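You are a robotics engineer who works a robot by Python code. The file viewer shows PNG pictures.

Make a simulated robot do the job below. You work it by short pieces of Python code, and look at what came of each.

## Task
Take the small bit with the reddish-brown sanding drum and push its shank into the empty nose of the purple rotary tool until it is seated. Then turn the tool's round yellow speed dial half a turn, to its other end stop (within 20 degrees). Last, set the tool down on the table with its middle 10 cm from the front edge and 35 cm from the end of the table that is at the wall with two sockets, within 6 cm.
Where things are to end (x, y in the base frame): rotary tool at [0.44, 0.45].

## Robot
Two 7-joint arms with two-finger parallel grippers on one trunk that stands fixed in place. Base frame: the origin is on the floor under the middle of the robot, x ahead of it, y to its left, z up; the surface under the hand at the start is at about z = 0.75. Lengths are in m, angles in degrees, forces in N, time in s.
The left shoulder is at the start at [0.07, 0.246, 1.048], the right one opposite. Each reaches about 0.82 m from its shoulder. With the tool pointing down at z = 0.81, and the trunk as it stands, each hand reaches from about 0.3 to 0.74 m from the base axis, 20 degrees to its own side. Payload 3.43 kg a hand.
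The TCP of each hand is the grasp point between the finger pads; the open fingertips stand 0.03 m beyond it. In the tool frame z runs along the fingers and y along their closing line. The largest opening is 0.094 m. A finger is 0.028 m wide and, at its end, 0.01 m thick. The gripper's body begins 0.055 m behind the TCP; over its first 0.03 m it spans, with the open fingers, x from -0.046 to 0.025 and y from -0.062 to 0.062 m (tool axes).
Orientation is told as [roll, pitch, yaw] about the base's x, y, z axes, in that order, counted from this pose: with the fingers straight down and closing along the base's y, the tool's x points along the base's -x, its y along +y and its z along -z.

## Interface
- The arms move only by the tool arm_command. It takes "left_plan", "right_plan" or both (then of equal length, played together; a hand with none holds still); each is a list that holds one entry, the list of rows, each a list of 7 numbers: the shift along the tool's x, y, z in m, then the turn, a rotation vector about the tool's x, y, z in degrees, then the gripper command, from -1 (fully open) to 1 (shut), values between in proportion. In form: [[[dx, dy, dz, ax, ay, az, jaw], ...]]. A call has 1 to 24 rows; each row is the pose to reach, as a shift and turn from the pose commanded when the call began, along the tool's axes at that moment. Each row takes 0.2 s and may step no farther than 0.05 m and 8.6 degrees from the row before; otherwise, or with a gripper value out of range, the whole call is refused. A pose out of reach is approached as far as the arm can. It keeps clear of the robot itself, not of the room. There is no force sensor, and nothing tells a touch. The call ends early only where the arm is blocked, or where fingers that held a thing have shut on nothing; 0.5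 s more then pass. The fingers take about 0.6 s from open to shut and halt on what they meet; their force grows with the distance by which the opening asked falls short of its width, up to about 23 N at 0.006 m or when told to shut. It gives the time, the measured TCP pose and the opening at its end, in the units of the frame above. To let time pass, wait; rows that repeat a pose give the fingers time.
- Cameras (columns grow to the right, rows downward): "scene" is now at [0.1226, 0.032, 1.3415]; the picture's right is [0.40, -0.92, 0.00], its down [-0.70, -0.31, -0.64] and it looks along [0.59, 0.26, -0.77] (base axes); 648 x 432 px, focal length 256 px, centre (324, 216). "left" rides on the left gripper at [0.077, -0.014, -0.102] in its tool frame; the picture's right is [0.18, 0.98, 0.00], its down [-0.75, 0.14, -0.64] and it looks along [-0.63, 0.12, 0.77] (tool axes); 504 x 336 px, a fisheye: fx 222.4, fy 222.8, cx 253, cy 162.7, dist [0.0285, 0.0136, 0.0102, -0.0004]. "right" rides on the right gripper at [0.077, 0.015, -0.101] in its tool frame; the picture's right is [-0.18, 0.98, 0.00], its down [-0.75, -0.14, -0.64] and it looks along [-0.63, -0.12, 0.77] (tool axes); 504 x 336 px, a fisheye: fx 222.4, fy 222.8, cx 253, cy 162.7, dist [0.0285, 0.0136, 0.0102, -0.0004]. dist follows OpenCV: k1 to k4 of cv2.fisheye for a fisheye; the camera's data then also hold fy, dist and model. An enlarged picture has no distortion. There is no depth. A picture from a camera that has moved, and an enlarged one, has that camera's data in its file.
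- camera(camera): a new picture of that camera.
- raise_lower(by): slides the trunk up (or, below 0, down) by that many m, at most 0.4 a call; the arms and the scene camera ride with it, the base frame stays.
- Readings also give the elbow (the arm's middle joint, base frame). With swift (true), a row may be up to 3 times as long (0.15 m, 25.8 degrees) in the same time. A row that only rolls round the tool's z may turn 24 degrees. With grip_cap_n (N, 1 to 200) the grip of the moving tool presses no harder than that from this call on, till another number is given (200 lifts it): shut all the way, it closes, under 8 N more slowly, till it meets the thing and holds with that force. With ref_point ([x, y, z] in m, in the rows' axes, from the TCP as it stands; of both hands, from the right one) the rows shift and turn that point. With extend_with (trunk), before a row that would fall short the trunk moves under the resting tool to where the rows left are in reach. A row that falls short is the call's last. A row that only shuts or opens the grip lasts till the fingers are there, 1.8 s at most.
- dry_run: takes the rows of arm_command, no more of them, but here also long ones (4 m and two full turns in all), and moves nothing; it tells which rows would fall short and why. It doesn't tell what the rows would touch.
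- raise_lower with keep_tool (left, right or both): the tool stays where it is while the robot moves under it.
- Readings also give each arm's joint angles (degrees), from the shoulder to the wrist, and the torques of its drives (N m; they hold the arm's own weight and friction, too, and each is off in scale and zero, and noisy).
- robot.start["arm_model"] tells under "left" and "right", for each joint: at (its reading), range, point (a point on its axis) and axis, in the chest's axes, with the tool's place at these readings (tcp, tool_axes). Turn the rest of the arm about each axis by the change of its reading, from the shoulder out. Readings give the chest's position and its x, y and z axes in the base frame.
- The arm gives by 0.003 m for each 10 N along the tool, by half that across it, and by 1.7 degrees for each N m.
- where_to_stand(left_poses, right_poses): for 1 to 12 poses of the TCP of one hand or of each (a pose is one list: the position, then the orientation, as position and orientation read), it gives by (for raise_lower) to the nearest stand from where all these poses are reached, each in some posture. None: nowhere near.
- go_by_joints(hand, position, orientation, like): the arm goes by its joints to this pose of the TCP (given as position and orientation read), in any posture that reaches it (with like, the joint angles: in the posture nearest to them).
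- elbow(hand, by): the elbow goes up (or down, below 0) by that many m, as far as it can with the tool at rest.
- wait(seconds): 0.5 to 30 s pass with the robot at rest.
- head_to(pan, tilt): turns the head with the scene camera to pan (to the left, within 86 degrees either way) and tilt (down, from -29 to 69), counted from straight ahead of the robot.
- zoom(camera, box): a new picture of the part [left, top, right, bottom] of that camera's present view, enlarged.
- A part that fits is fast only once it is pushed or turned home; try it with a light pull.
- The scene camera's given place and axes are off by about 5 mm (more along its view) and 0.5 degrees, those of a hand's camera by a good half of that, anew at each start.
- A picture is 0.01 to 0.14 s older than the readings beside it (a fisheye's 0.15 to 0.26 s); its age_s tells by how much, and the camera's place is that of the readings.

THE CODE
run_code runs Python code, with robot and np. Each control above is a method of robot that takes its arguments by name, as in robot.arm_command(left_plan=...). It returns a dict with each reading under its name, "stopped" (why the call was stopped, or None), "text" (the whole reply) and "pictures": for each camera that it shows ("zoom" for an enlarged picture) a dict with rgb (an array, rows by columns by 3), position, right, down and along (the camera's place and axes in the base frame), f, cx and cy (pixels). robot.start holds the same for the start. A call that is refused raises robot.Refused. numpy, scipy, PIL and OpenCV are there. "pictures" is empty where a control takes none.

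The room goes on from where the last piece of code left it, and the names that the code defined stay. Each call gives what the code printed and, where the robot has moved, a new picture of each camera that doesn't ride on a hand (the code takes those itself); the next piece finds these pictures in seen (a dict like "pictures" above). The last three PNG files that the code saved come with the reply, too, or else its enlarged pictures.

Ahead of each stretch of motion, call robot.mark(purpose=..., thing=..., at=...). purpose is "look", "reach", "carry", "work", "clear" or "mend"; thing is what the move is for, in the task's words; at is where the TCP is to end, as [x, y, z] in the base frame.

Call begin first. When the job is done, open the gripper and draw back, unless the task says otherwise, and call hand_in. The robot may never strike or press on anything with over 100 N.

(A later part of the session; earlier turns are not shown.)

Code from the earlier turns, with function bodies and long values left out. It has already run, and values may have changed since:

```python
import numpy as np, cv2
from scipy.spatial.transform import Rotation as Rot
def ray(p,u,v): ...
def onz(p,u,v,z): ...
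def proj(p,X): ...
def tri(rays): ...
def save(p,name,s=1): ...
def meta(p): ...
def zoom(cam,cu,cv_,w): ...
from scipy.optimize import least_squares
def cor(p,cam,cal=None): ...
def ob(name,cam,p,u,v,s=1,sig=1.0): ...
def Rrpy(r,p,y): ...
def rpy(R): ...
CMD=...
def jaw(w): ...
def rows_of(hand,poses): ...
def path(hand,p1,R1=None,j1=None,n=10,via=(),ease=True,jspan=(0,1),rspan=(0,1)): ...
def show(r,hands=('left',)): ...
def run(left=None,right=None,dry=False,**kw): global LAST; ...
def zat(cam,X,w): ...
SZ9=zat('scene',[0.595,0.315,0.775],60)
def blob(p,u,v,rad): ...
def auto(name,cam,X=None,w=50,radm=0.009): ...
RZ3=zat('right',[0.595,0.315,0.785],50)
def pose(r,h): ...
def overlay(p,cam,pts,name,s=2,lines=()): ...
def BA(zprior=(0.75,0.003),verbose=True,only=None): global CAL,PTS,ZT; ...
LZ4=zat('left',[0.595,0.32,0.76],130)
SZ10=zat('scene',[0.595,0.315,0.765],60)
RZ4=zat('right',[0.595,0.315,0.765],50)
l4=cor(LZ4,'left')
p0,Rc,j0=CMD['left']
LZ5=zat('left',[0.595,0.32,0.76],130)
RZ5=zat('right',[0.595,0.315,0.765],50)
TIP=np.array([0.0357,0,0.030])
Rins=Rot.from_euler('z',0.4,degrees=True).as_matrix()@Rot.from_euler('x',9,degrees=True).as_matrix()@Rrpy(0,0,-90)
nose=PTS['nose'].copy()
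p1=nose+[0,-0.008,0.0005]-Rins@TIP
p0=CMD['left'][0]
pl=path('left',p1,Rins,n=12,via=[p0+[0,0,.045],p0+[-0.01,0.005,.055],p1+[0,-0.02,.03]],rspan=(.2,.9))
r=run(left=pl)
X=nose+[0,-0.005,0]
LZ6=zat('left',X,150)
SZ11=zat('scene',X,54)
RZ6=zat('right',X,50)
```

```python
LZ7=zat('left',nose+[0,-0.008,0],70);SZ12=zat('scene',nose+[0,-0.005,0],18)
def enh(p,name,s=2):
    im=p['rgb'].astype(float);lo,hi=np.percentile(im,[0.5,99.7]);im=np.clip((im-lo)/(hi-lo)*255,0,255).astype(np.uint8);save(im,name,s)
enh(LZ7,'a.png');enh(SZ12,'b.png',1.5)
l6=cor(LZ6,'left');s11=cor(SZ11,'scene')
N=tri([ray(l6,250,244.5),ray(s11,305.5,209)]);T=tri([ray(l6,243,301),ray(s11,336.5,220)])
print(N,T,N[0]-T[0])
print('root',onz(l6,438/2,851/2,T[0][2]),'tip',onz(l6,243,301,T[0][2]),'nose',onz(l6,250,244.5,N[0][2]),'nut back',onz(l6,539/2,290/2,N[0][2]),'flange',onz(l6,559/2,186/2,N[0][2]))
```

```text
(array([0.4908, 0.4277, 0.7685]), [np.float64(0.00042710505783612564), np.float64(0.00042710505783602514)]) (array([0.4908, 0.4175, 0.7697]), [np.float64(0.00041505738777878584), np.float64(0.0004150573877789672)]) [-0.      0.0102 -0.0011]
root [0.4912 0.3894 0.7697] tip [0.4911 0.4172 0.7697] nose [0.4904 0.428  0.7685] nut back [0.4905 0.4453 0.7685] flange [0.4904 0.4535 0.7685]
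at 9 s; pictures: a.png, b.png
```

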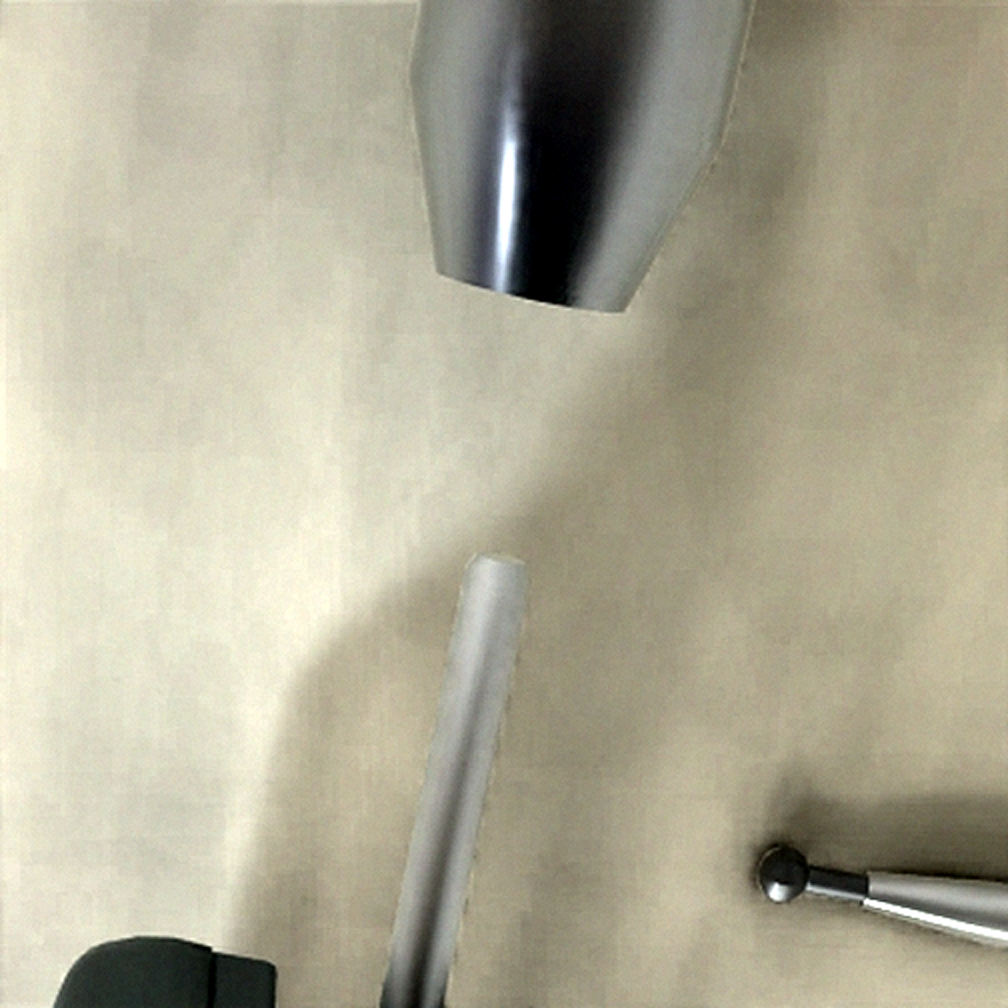

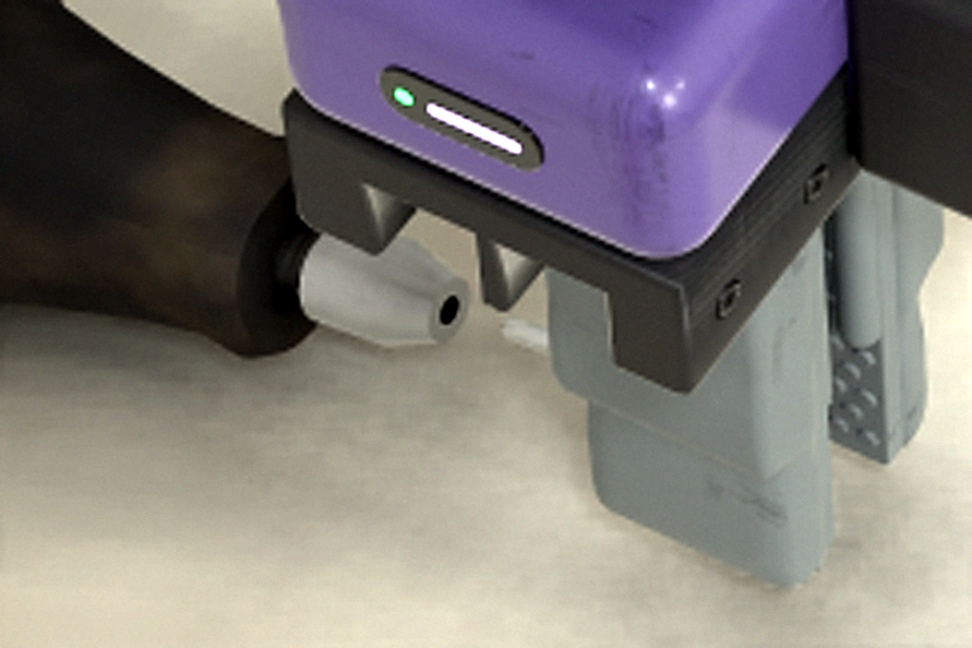

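```python
def rel(lp,ln,lt,sp,sn,st,Nw=None):
    # offset tip-nose: left view gives two equations, the scene view only the one across the shank
    Nw=PTS['nose'] if Nw is None else Nw
    l=cor(lp,'left');s=cor(sp,'scene')
    e=proj(s,Nw+[0,.01,0])-proj(s,Nw);e/=np.linalg.norm(e);nrm=np.array([-e[1],e[0]])
    def f(d):
        a=proj(l,Nw+d)-proj(l,Nw)-(np.array(lt)-ln);b=proj(s,Nw+d)-proj(s,Nw)-(np.array(st)-sn)
        return np.r_[a,b@nrm]
    return least_squares(f,np.zeros(3),x_scale=1e-3).x
def crop(p,u,v,h,name,s=10):
    im=p['rgb'][v-h:v+h,u-h:u+h].astype(float);lo,hi=im.min(),im.max()
    im=((im-lo)/(hi-lo)*255).astype(np.uint8);save(im,name,s)
crop(SZ11,325,215,45,'a.png')
print(rel(LZ7,(531/2,293/2),(497/2,558/2),SZ12,(450/1.5,310/1.5),(508/1.5,330/1.5))*1e3)
print(rel(LZ7,(531/2,293/2),(497/2,558/2),SZ11,(305.5,209),(336.5,220))*1e3)
```

```text
[  0.9074 -11.1679  -1.3051]
[  0.9217 -11.1919  -1.4533]
at 9 s; pictures: a.png
```

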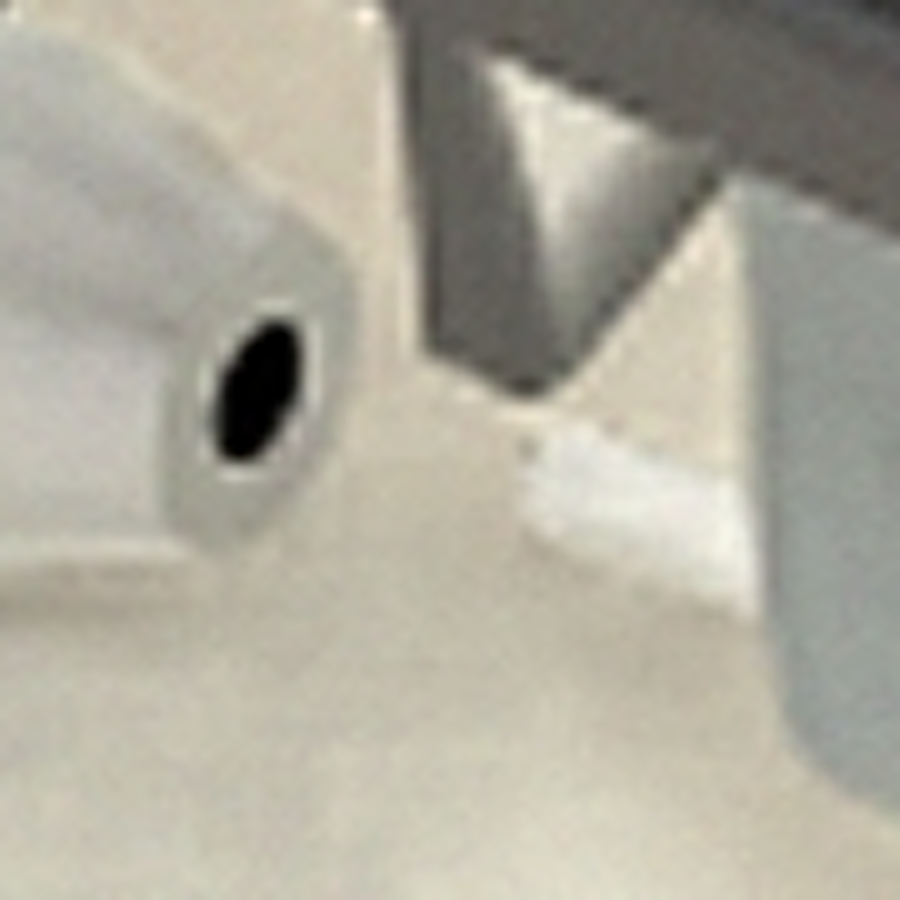

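```python
s=cor(SZ11,'scene');Nw=PTS['nose']
for d in np.eye(3): print(d,proj(s,Nw+d*1e-3)-proj(s,Nw),proj(cor(LZ7,'left'),Nw+d*1e-3)-proj(cor(LZ7,'left'),Nw))
print(meta(SZ11),meta(SZ12),meta(LZ7))
LZ8=zat('left',nose+[0,-0.008,0],70);print(meta(LZ8));enh(LZ8,'a.png')
acc=[zat('scene',nose+[0,-0.005,0],108) for i in range(6)]
SZ13=dict(acc[0]);SZ13['rgb']=np.mean([a['rgb'] for a in acc],0).astype(np.uint8);print(meta(SZ13))
crop(SZ13,325,215,30,'b.png',15)
```

```text
[1. 0. 0.] [ 2.2651 -2.8166] [11.2219  2.2887]
[0. 1. 0.] [-3.4184 -1.2089] [  2.4306 -12.5113]
[0. 0. 1.] [-0.8942 -2.6405] [0.8232 1.2658]
{'position': array([0.1227, 0.0322, 1.3413]), 'right': array([ 0.4023, -0.9155,  0.0002]), 'down': array([-0.7037, -0.3093, -0.6396]), 'along': array([ 0.5857,  0.2572, -0.7687]), 'f': 3078.4, 'cx': 1164.0, 'cy': 276.0, 'age_s': 0.044, 'rgb': (432, 648, 3)} {'position': array([0.1227, 0.0322, 1.3413]), 'right': array([ 0.4023, -0.9155,  0.0002]), 'down': array([-0.7037, -0.3093, -0.6396]), 'along': array([ 0.5857,  0.2572, -0.7687]), 'f': 4104.5, 'cx': 1444.0, 'cy': 296.0, 'age_s': 0.044, 'rgb': (432, 648, 3)} {'position': array([0.4764, 0.4389, 0.906 ]), 'right': array([0.9822, 0.1861, 0.0255]), 'down': array([ 0.1465, -0.8441,  0.5157]), 'along': array([ 0.1175, -0.5028, -0.8564]), 'f': 1467.0, 'cx': 186.0, 'cy': 861.8, 'age_s': 0.217, 'rgb': (504, 504, 3)}
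{'position': array([0.4764, 0.4389, 0.906 ]), 'right': array([0.9822, 0.1861, 0.0255]), 'down': array([ 0.1465, -0.8441,  0.5157]), 'along': array([ 0.1175, -0.5028, -0.8564]), 'f': 1467.0, 'cx': 186.0, 'cy': 861.8, 'age_s': 0.217, 'rgb': (504, 504, 3)}
{'position': array([0.1227, 0.0322, 1.3413]), 'right': array([ 0.4023, -0.9155,  0.0002]), 'down': array([-0.7037, -0.3093, -0.6396]), 'along': array([ 0.5857,  0.2572, -0.7687]), 'f': 1539.2, 'cx': 744.0, 'cy': 246.0, 'age_s': 0.044, 'rgb': (432, 648, 3)}
at 9 s; pictures: a.png, b.png
```

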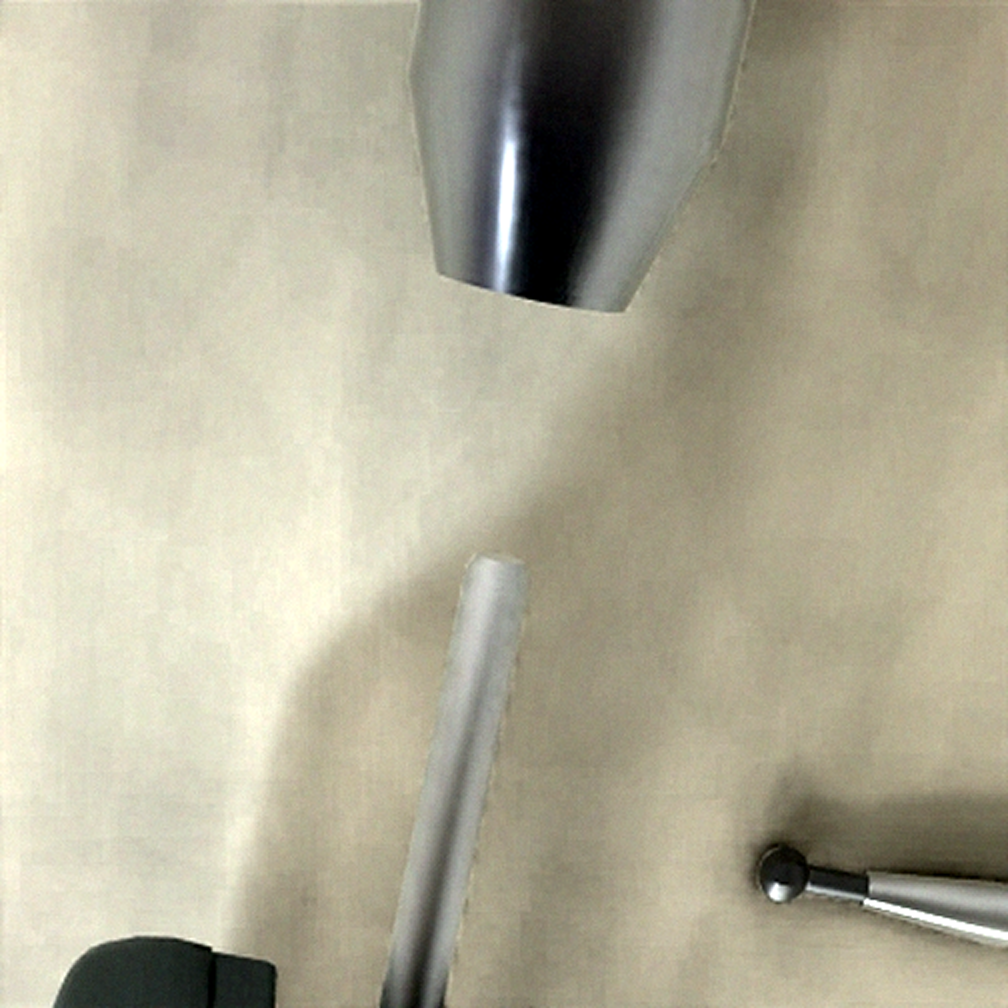

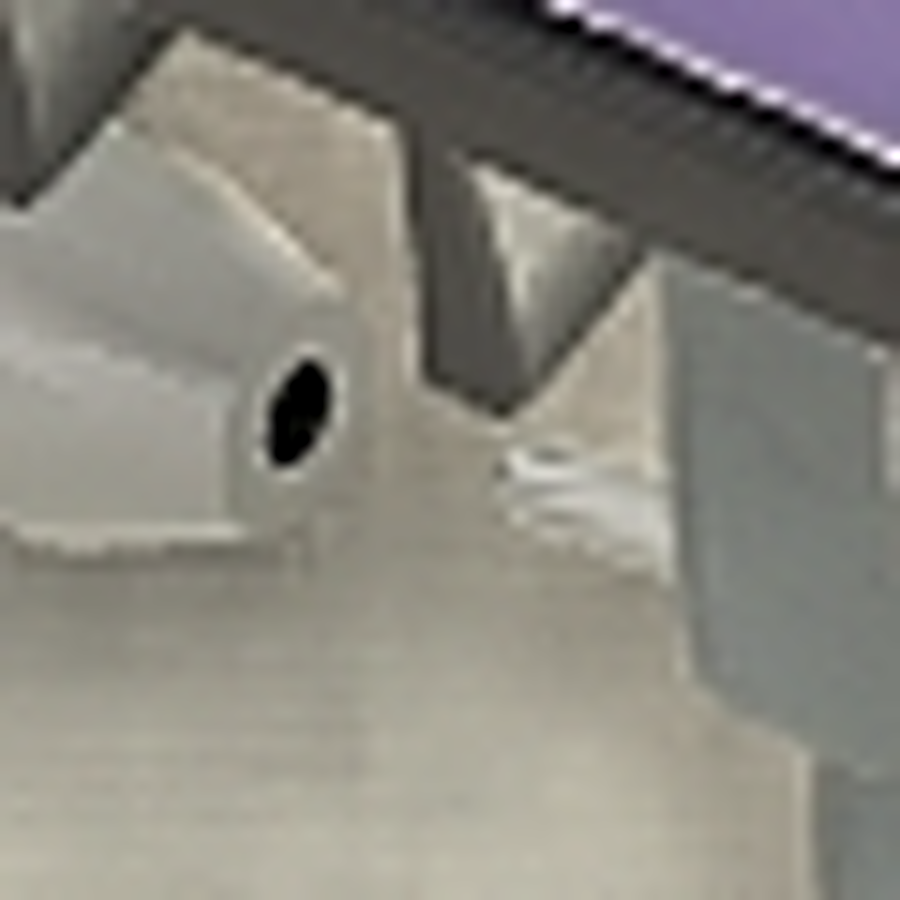

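```python
r=robot.wait(seconds=0.5);LAST=r;show(r)
LZ8=zat('left',nose+[0,-0.008,0],70);print(meta(LZ8));enh(LZ8,'a.png')
SZ11=zat('scene',nose+[0,-0.005,0],54);print(meta(SZ11));crop(SZ11,325,215,45,'b.png')
```

```text
t 9.3 stopped None
left [0.4891, 0.3792, 0.7929] [-0.1, 8.9, -89.8] 0.011 q [134.2, -4.3, -19.7, 102.5, 24.8, -38.9, -102.9] tau [14.98, -0.62, -3.06, -5.47, -0.06, 0.03, -0.02] elbow [0.2975, 0.2331, 1.2297]
{'position': array([0.4765, 0.4389, 0.906 ]), 'right': array([0.9821, 0.1863, 0.0254]), 'down': array([ 0.1468, -0.8442,  0.5155]), 'along': array([ 0.1175, -0.5025, -0.8565]), 'f': 1467.0, 'cx': 186.0, 'cy': 861.8, 'age_s': 0.228, 'rgb': (504, 504, 3)}
{'position': array([0.1226, 0.032 , 1.3413]), 'right': array([ 0.4023, -0.9155,  0.0001]), 'down': array([-0.7037, -0.3092, -0.6397]), 'along': array([ 0.5857,  0.2573, -0.7686]), 'f': 3078.4, 'cx': 1164.0, 'cy': 276.0, 'age_s': 0.022, 'rgb': (432, 648, 3)}
at 9 s; pictures: scene, a.png, b.png
```

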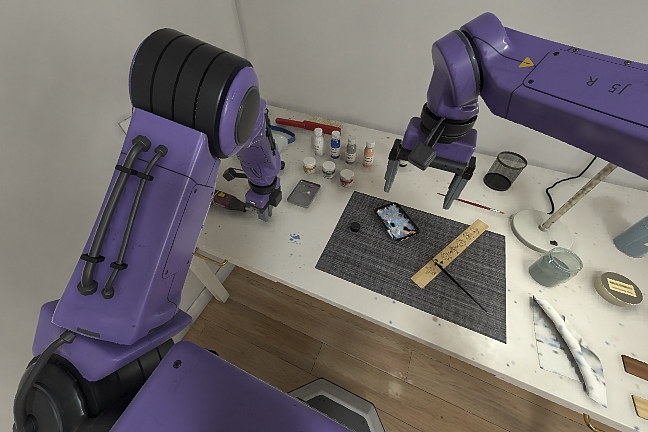

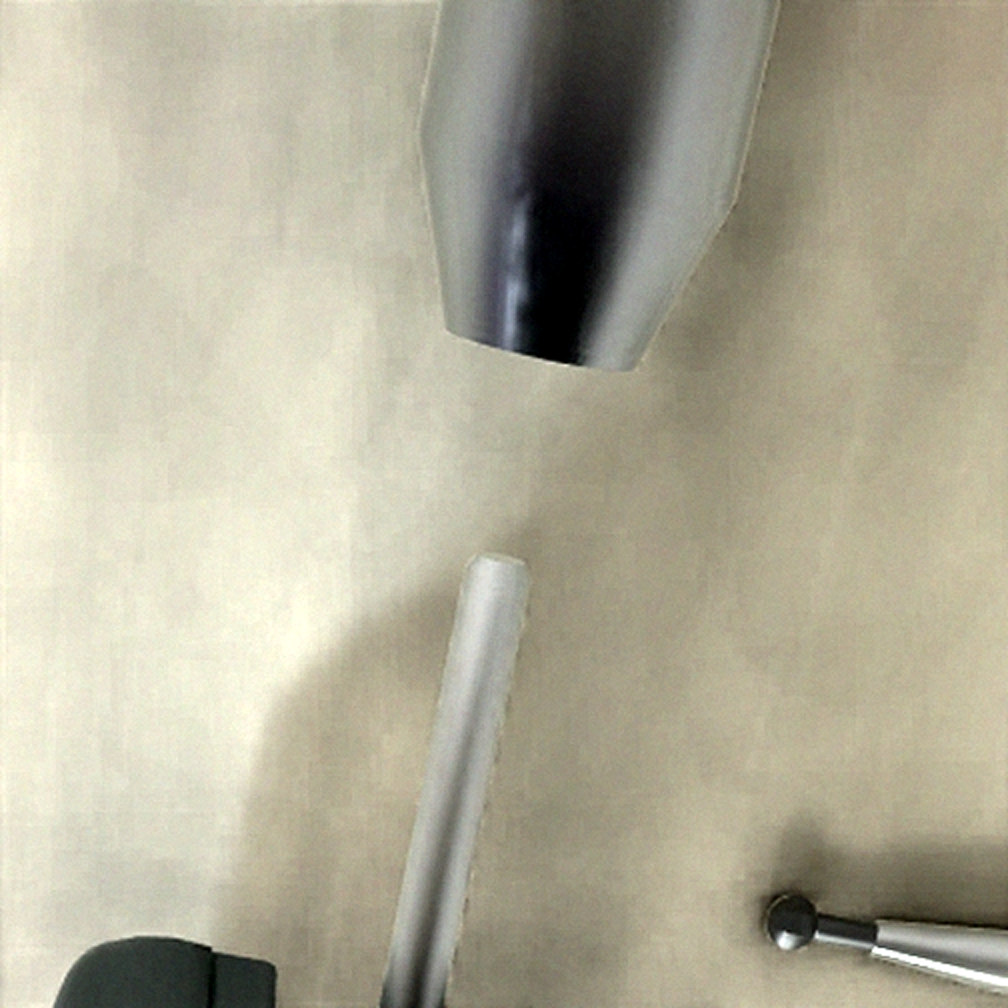

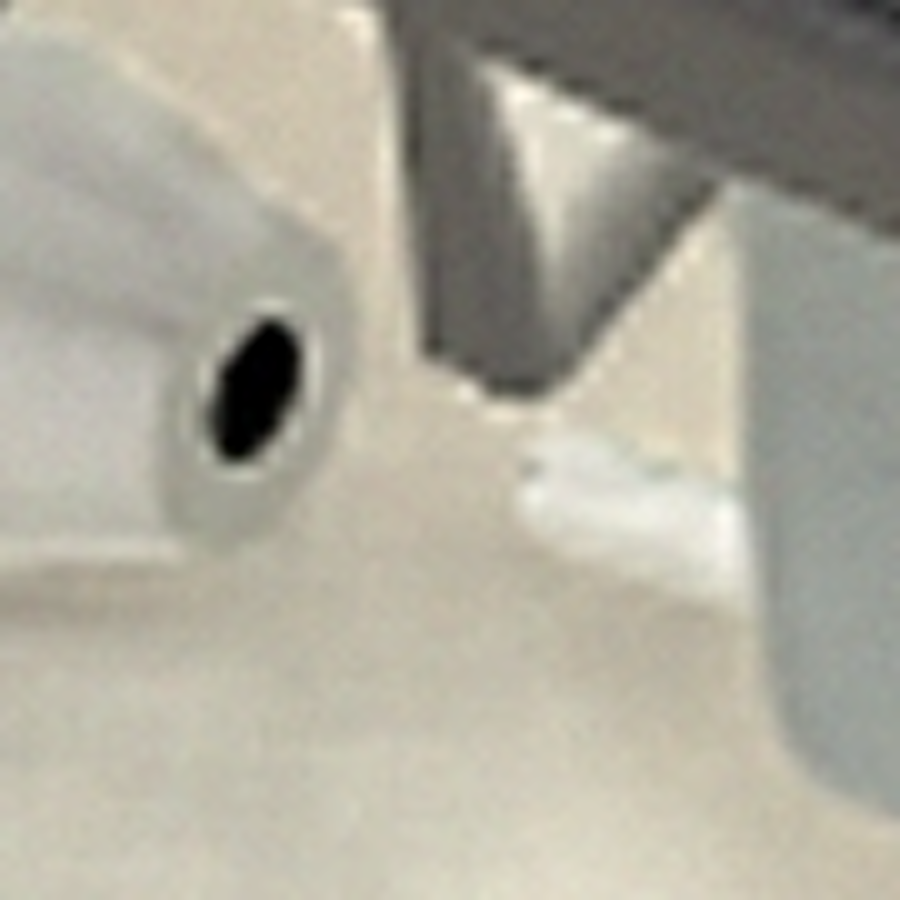

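```python
print(rel(LZ8,(541/2,350/2),(497/2,558/2),SZ11,(305.6,209),(335.6,219.6))*1e3)
LZ9=zat('left',nose+[0,0.0,0],150)
AX=np.array([-0.006,1,0.003])
p1=CMD['left'][0]+AX*0.014+[0.0002,0,0]
robot.mark(purpose='work',thing='shank of the sanding drum bit into the nose of the rotary tool',at=list(map(float,p1)))
r=run(left=path('left',p1,n=5))
def look2():
    global LZa,SZa,LAST
    LAST=robot.wait(seconds=0.5);show(LAST)
    LZa=zat('left',nose+[0,0.0,0],130);SZa=zoom('scene',240,203,72)
    enh(LZa,'a.png');save(SZa,'b.png',2)
Sref=None
look2()
```

```text
[-0.186  -8.6174  0.2922]
t 10.5 stopped None
left [0.4912, 0.3916, 0.7945] [-0.1, 8.8, -89.8] 0.011 q [134.0, -2.5, -20.6, 101.3, 24.1, -39.6, -103.7] tau [14.26, -0.56, -4.31, -5.76, -0.35, 0.13, -0.07] elbow [0.2967, 0.2439, 1.2292]
t 11.1 stopped None
left [0.4912, 0.3917, 0.7945] [-0.1, 8.8, -89.8] 0.011 q [134.0, -2.6, -20.6, 101.3, 24.1, -39.5, -103.7] tau [14.62, -1.01, -3.99, -5.37, -0.38, 0.14, -0.09] elbow [0.2967, 0.2439, 1.2292]
at 11 s; pictures: scene, a.png, b.png
```

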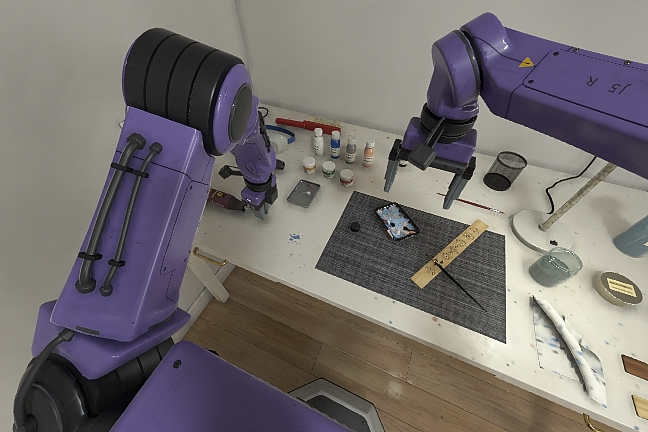

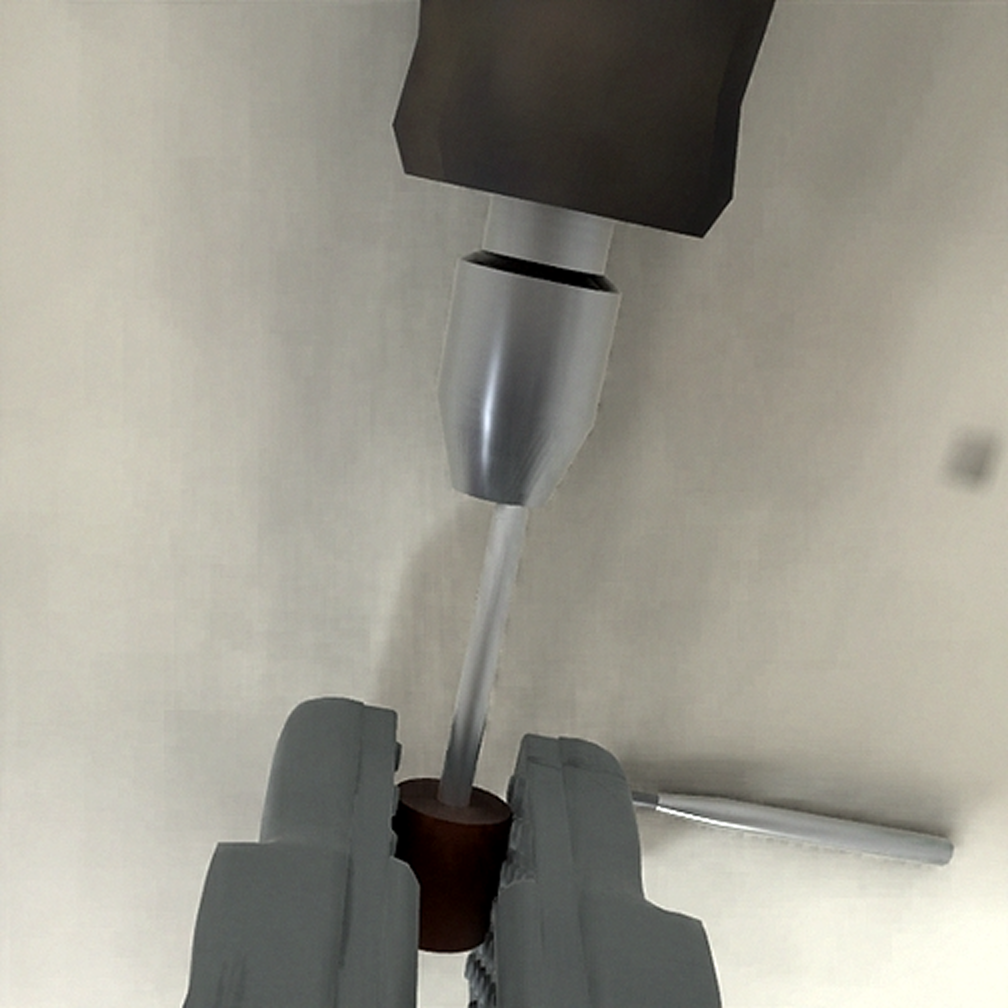

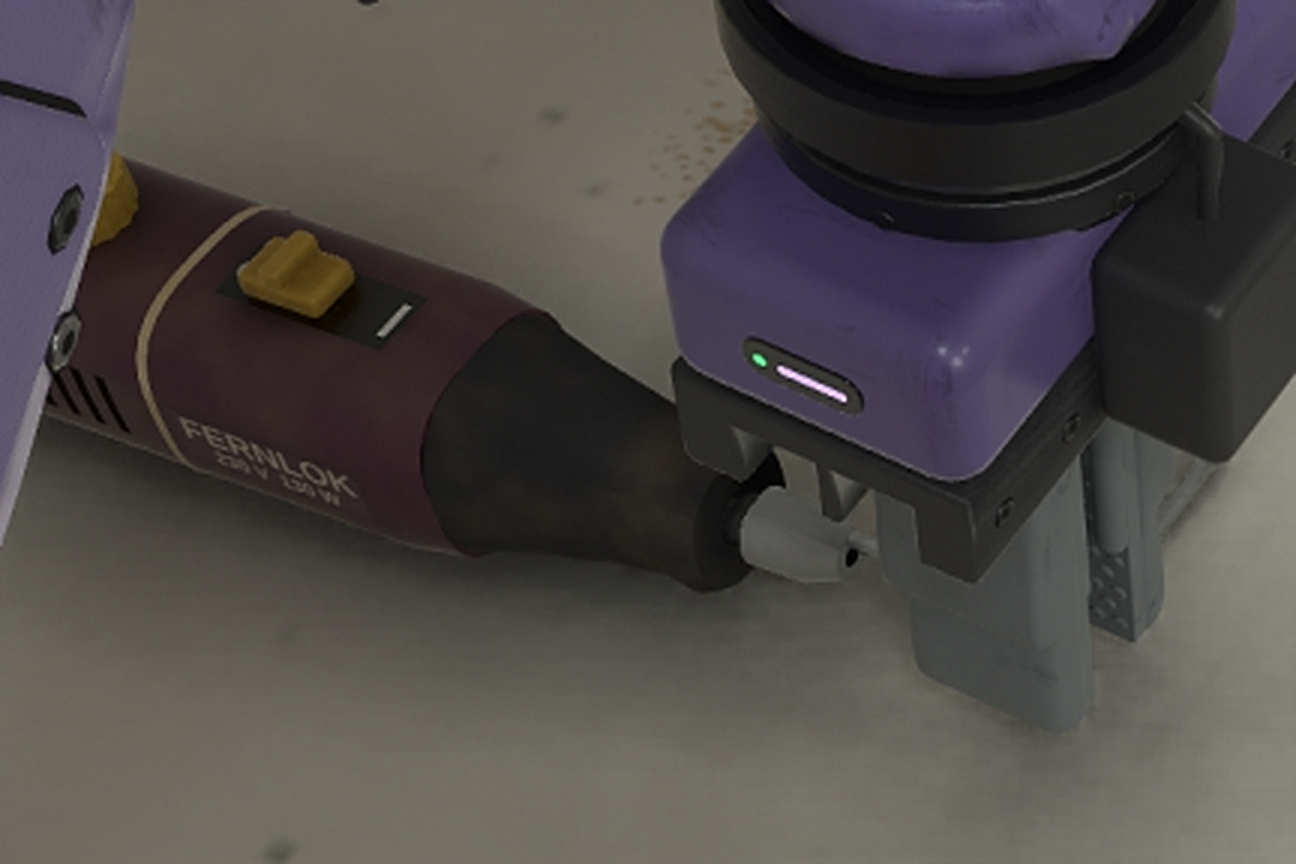

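```python
def fine(y=0.0):
    global LZb,SZb
    LZb=robot.zoom(camera='left',box=[228,36,298,83])['pictures']['zoom'];enh(LZb,'a.png')
    SZb=zoom('scene',251,209,54);crop(SZb,325,215,45,'b.png')
fine()
print('I mark',onz(cor(SZa,'scene'),394/2,322/2,PTS['Imark'][2])-PTS['Imark'],'nose',onz(cor(SZa,'scene'),851/2,555/2,PTS['nose'][2])-PTS['nose'])
```

```text
I mark [-0.0001  0.0035  0.    ] nose [0.0002 0.0039 0.    ]
at 11 s; pictures: a.png, b.png
```

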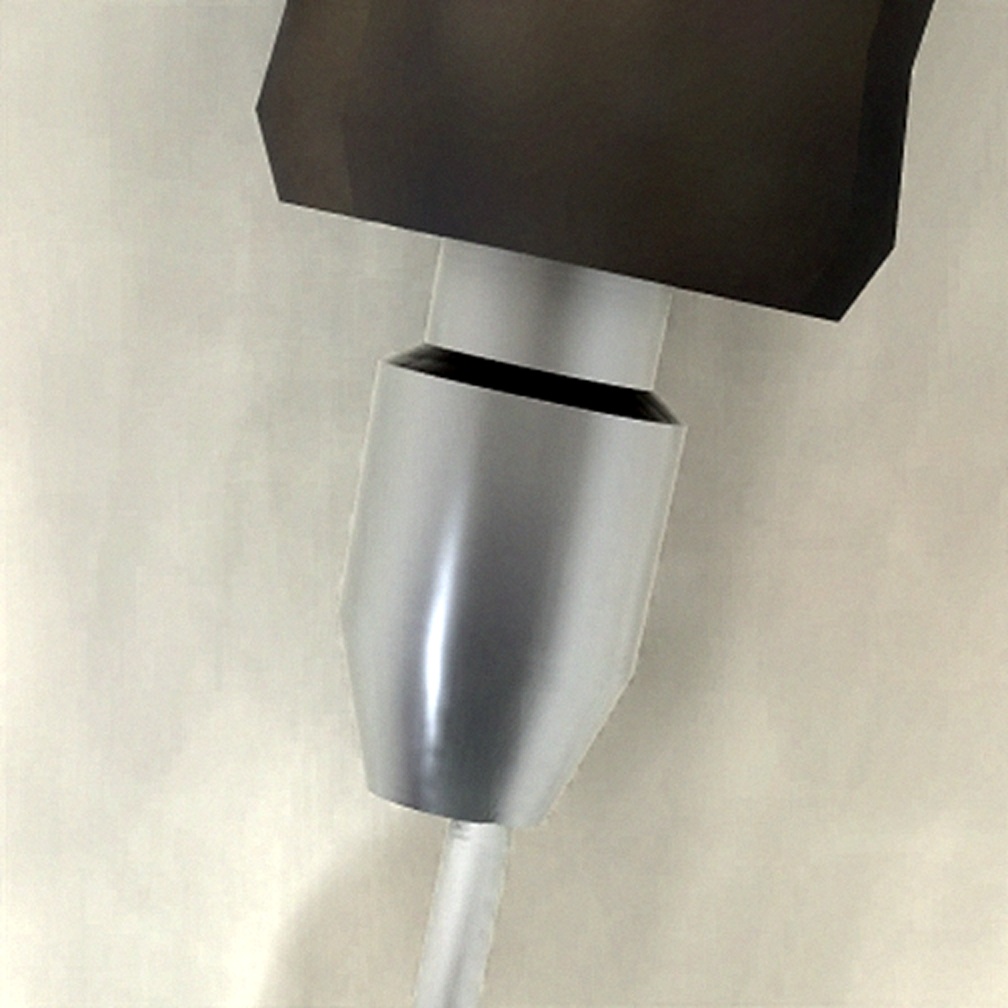

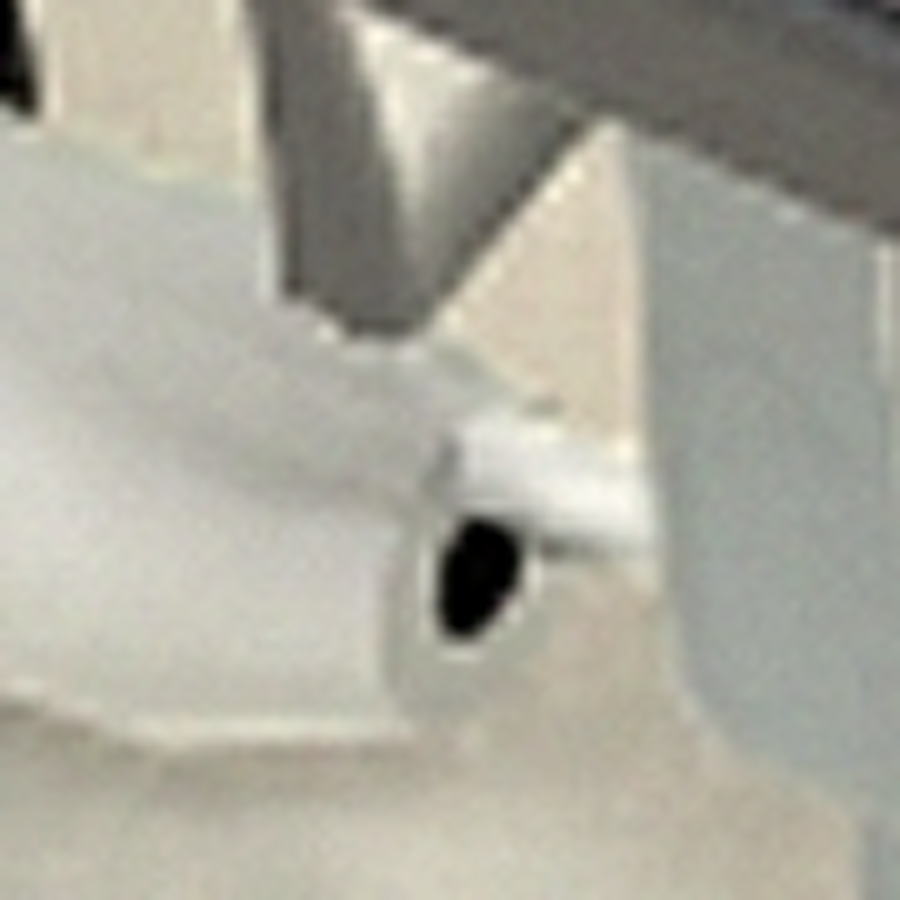

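```python
def warp_top(p,cam,z,x0,x1,y0,y1,ppm=10000):
    q=cor(p,cam);xs=np.arange(x0,x1,1/ppm);ys=np.arange(y1,y0,-1/ppm)
    X,Y=np.meshgrid(xs,ys);D=np.stack([X,Y,np.full_like(X,z)],-1)-q['position']
    w=D@q['along'];u=q['cx']+q['f']*(D@q['right'])/w;v=q['cy']+q['f']*(D@q['down'])/w
    return cv2.remap(p['rgb'],(u-.5).astype('f'),(v-.5).astype('f'),cv2.INTER_CUBIC)
A=warp_top(LZ9,'left',.7495,.47,.55,.38,.47,6000);B=warp_top(LZa,'left',.7495,.47,.55,.38,.47,6000)
save(np.clip(np.hstack([A,B])*1.8,0,255).astype(np.uint8),'a.png')
for p in (LZ9,LZa):
    q=cor(p,'left');u,v=proj(q,PTS['t_a']);u,v,m=blob(p,u,v,24);print(u,v,onz(q,u,v,.7495))
print(rel(LZb,(457/2,808/2),(482/2,820/2),SZb,(280+48.3,170+56.7),(280+48.5,170+45.5))*1e3)
print(meta(LZb),meta(LZ8))
# nose and tip directions in the camera frame
for p,n,t in ((LZ8,(541,350),(497,558)),(LZb,(457,808),(482,820))):
    print([(np.array(k)/2-[p['cx'],p['cy']])/p['f'] for k in (n,t)], onz(cor(p,'left'),n[0]/2,n[1]/2,.7702))
```

```text
456.61389487994114 259.5849643399603 [0.5402 0.4386 0.7495]
487.7315656208267 231.42572536398893 [0.5384 0.4389 0.7495]
[0.9468 0.2936 3.3673]
{'position': array([0.4764, 0.4527, 0.9075]), 'right': array([0.9823, 0.1856, 0.0256]), 'down': array([ 0.1457, -0.8423,  0.5189]), 'along': array([ 0.118 , -0.5059, -0.8545]), 'f': 1428.4, 'cx': 178.8, 'cy': 974.6, 'age_s': 0.216, 'rgb': (504, 504, 3)} {'position': array([0.4765, 0.4389, 0.906 ]), 'right': array([0.9821, 0.1863, 0.0254]), 'down': array([ 0.1468, -0.8442,  0.5155]), 'along': array([ 0.1175, -0.5025, -0.8565]), 'f': 1467.0, 'cx': 186.0, 'cy': 861.8, 'age_s': 0.228, 'rgb': (504, 504, 3)}
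[array([ 0.0576, -0.4682]), array([ 0.0426, -0.3973])] [0.4912 0.426  0.7702]
[array([ 0.0348, -0.3995]), array([ 0.0435, -0.3953])] [0.4901 0.4304 0.7702]
at 11 s; pictures: a.png
```

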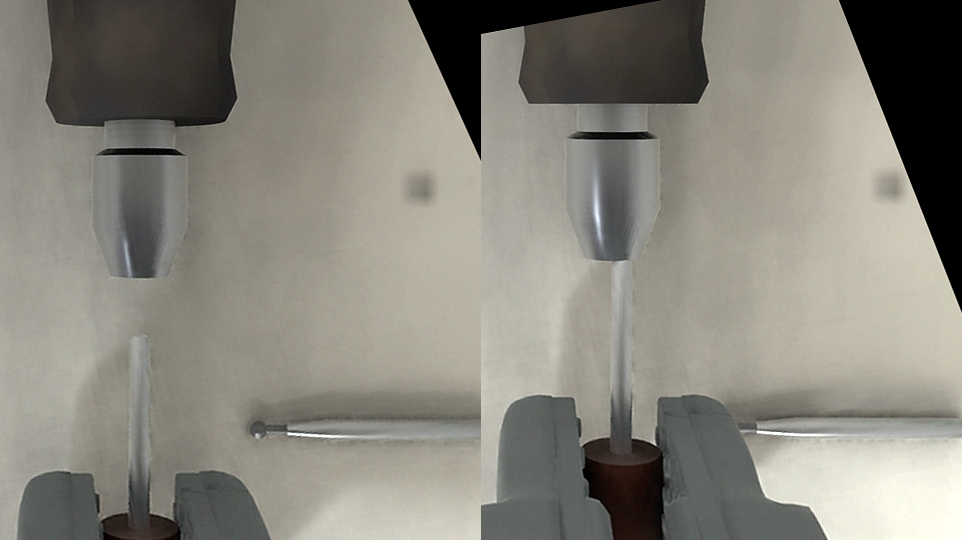

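```python
p0,Rc,j=CMD['left'];p1=p0+[-0.0009,-0.0015,-0.0028]
robot.mark(purpose='mend',thing='shank of the sanding drum bit onto the hole in the nose',at=list(map(float,p1)))
r=run(left=[(p0+[-0.0002,-0.0025,-0.0007],Rc,j),(p0+[-0.0009,-0.0025,-0.0028],Rc,j),(p1,Rc,j)])
LAST=robot.wait(seconds=0.5);show(LAST);print('cmd',p1)
fine()
```

```text
t 12.1 stopped None
left [0.4906, 0.3906, 0.7907] [-0.1, 8.9, -89.8] 0.011 q [133.7, -2.7, -20.4, 101.6, 24.0, -38.8, -103.8] tau [15.28, -0.67, -2.95, -5.32, -0.11, 0.06, -0.1] elbow [0.2987, 0.2409, 1.2298]
t 12.6 stopped None
left [0.4907, 0.3905, 0.7908] [-0.1, 8.9, -89.8] 0.011 q [133.7, -2.7, -20.4, 101.6, 24.0, -38.9, -103.8] tau [14.41, -1.26, -2.87, -5.58, -0.06, 0.08, -0.05] elbow [0.2987, 0.2409, 1.2298]
cmd [0.49   0.3912 0.792 ]
at 13 s; pictures: scene, a.png, b.png
```

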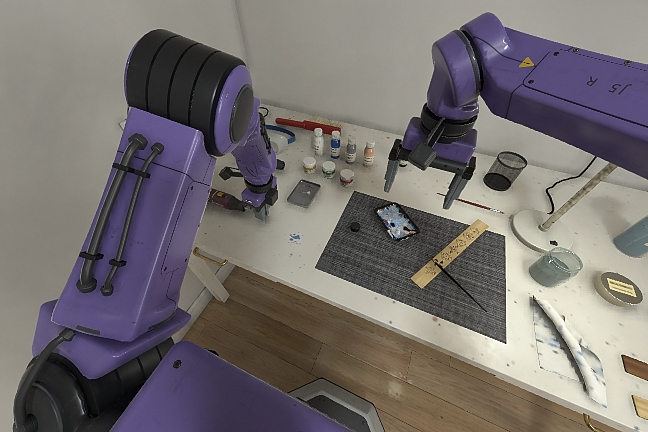

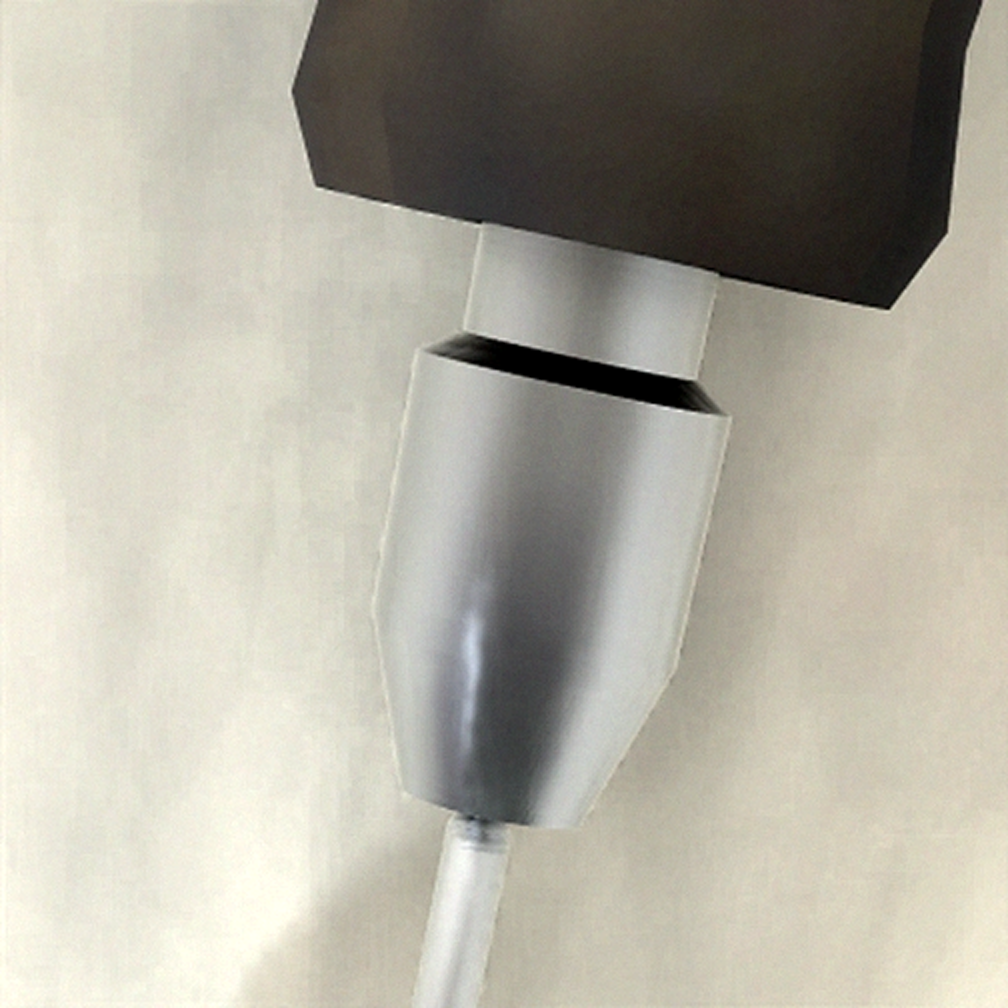

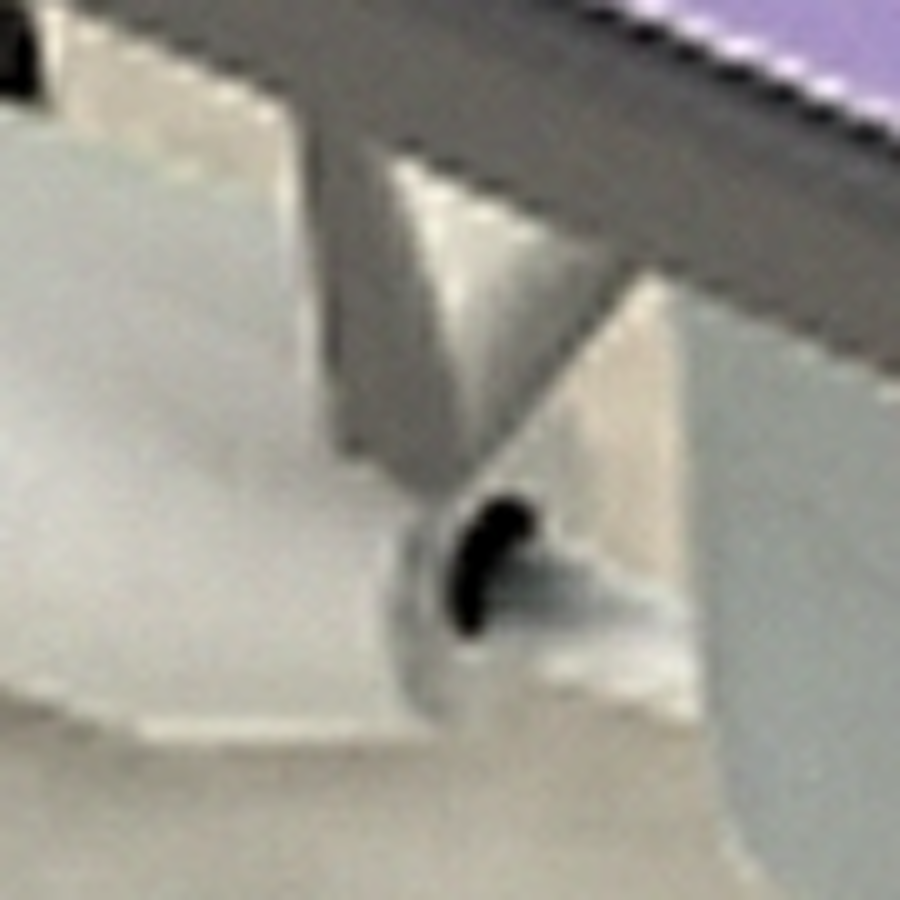

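```python
p0,Rc,j=CMD['left'];p1=p0+[0.0001,0.007,0.0]
robot.mark(purpose='work',thing='shank of the sanding drum bit into the nose of the rotary tool',at=list(map(float,p1)))
r=run(left=[(p0+[0.0002,d,0.0002],Rc,j) for d in (.001,.0025,.0045)]+[(p1,Rc,j)])
LAST=robot.wait(seconds=0.5);show(LAST);print('cmd',p1)
fine()
LZa=zat('left',nose+[0,0.0,0],130);enh(LZa,'c.png')
```

```text
t 13.8 stopped None
left [0.4904, 0.3988, 0.791] [-0.1, 8.9, -89.8] 0.011 q [133.5, -1.7, -20.9, 101.0, 23.6, -39.0, -104.3] tau [13.97, -1.13, -3.03, -5.3, -0.14, 0.15, -0.07] elbow [0.2978, 0.2454, 1.2242]
t 14.3 stopped None
left [0.4903, 0.3989, 0.7909] [-0.1, 8.9, -89.8] 0.011 q [133.5, -1.7, -21.0, 101.0, 23.5, -38.9, -104.3] tau [14.31, -1.6, -2.82, -5.46, -0.07, 0.07, -0.04] elbow [0.2978, 0.2454, 1.2242]
cmd [0.4901 0.3982 0.792 ]
at 14 s; pictures: scene, a.png, b.png, c.png
```

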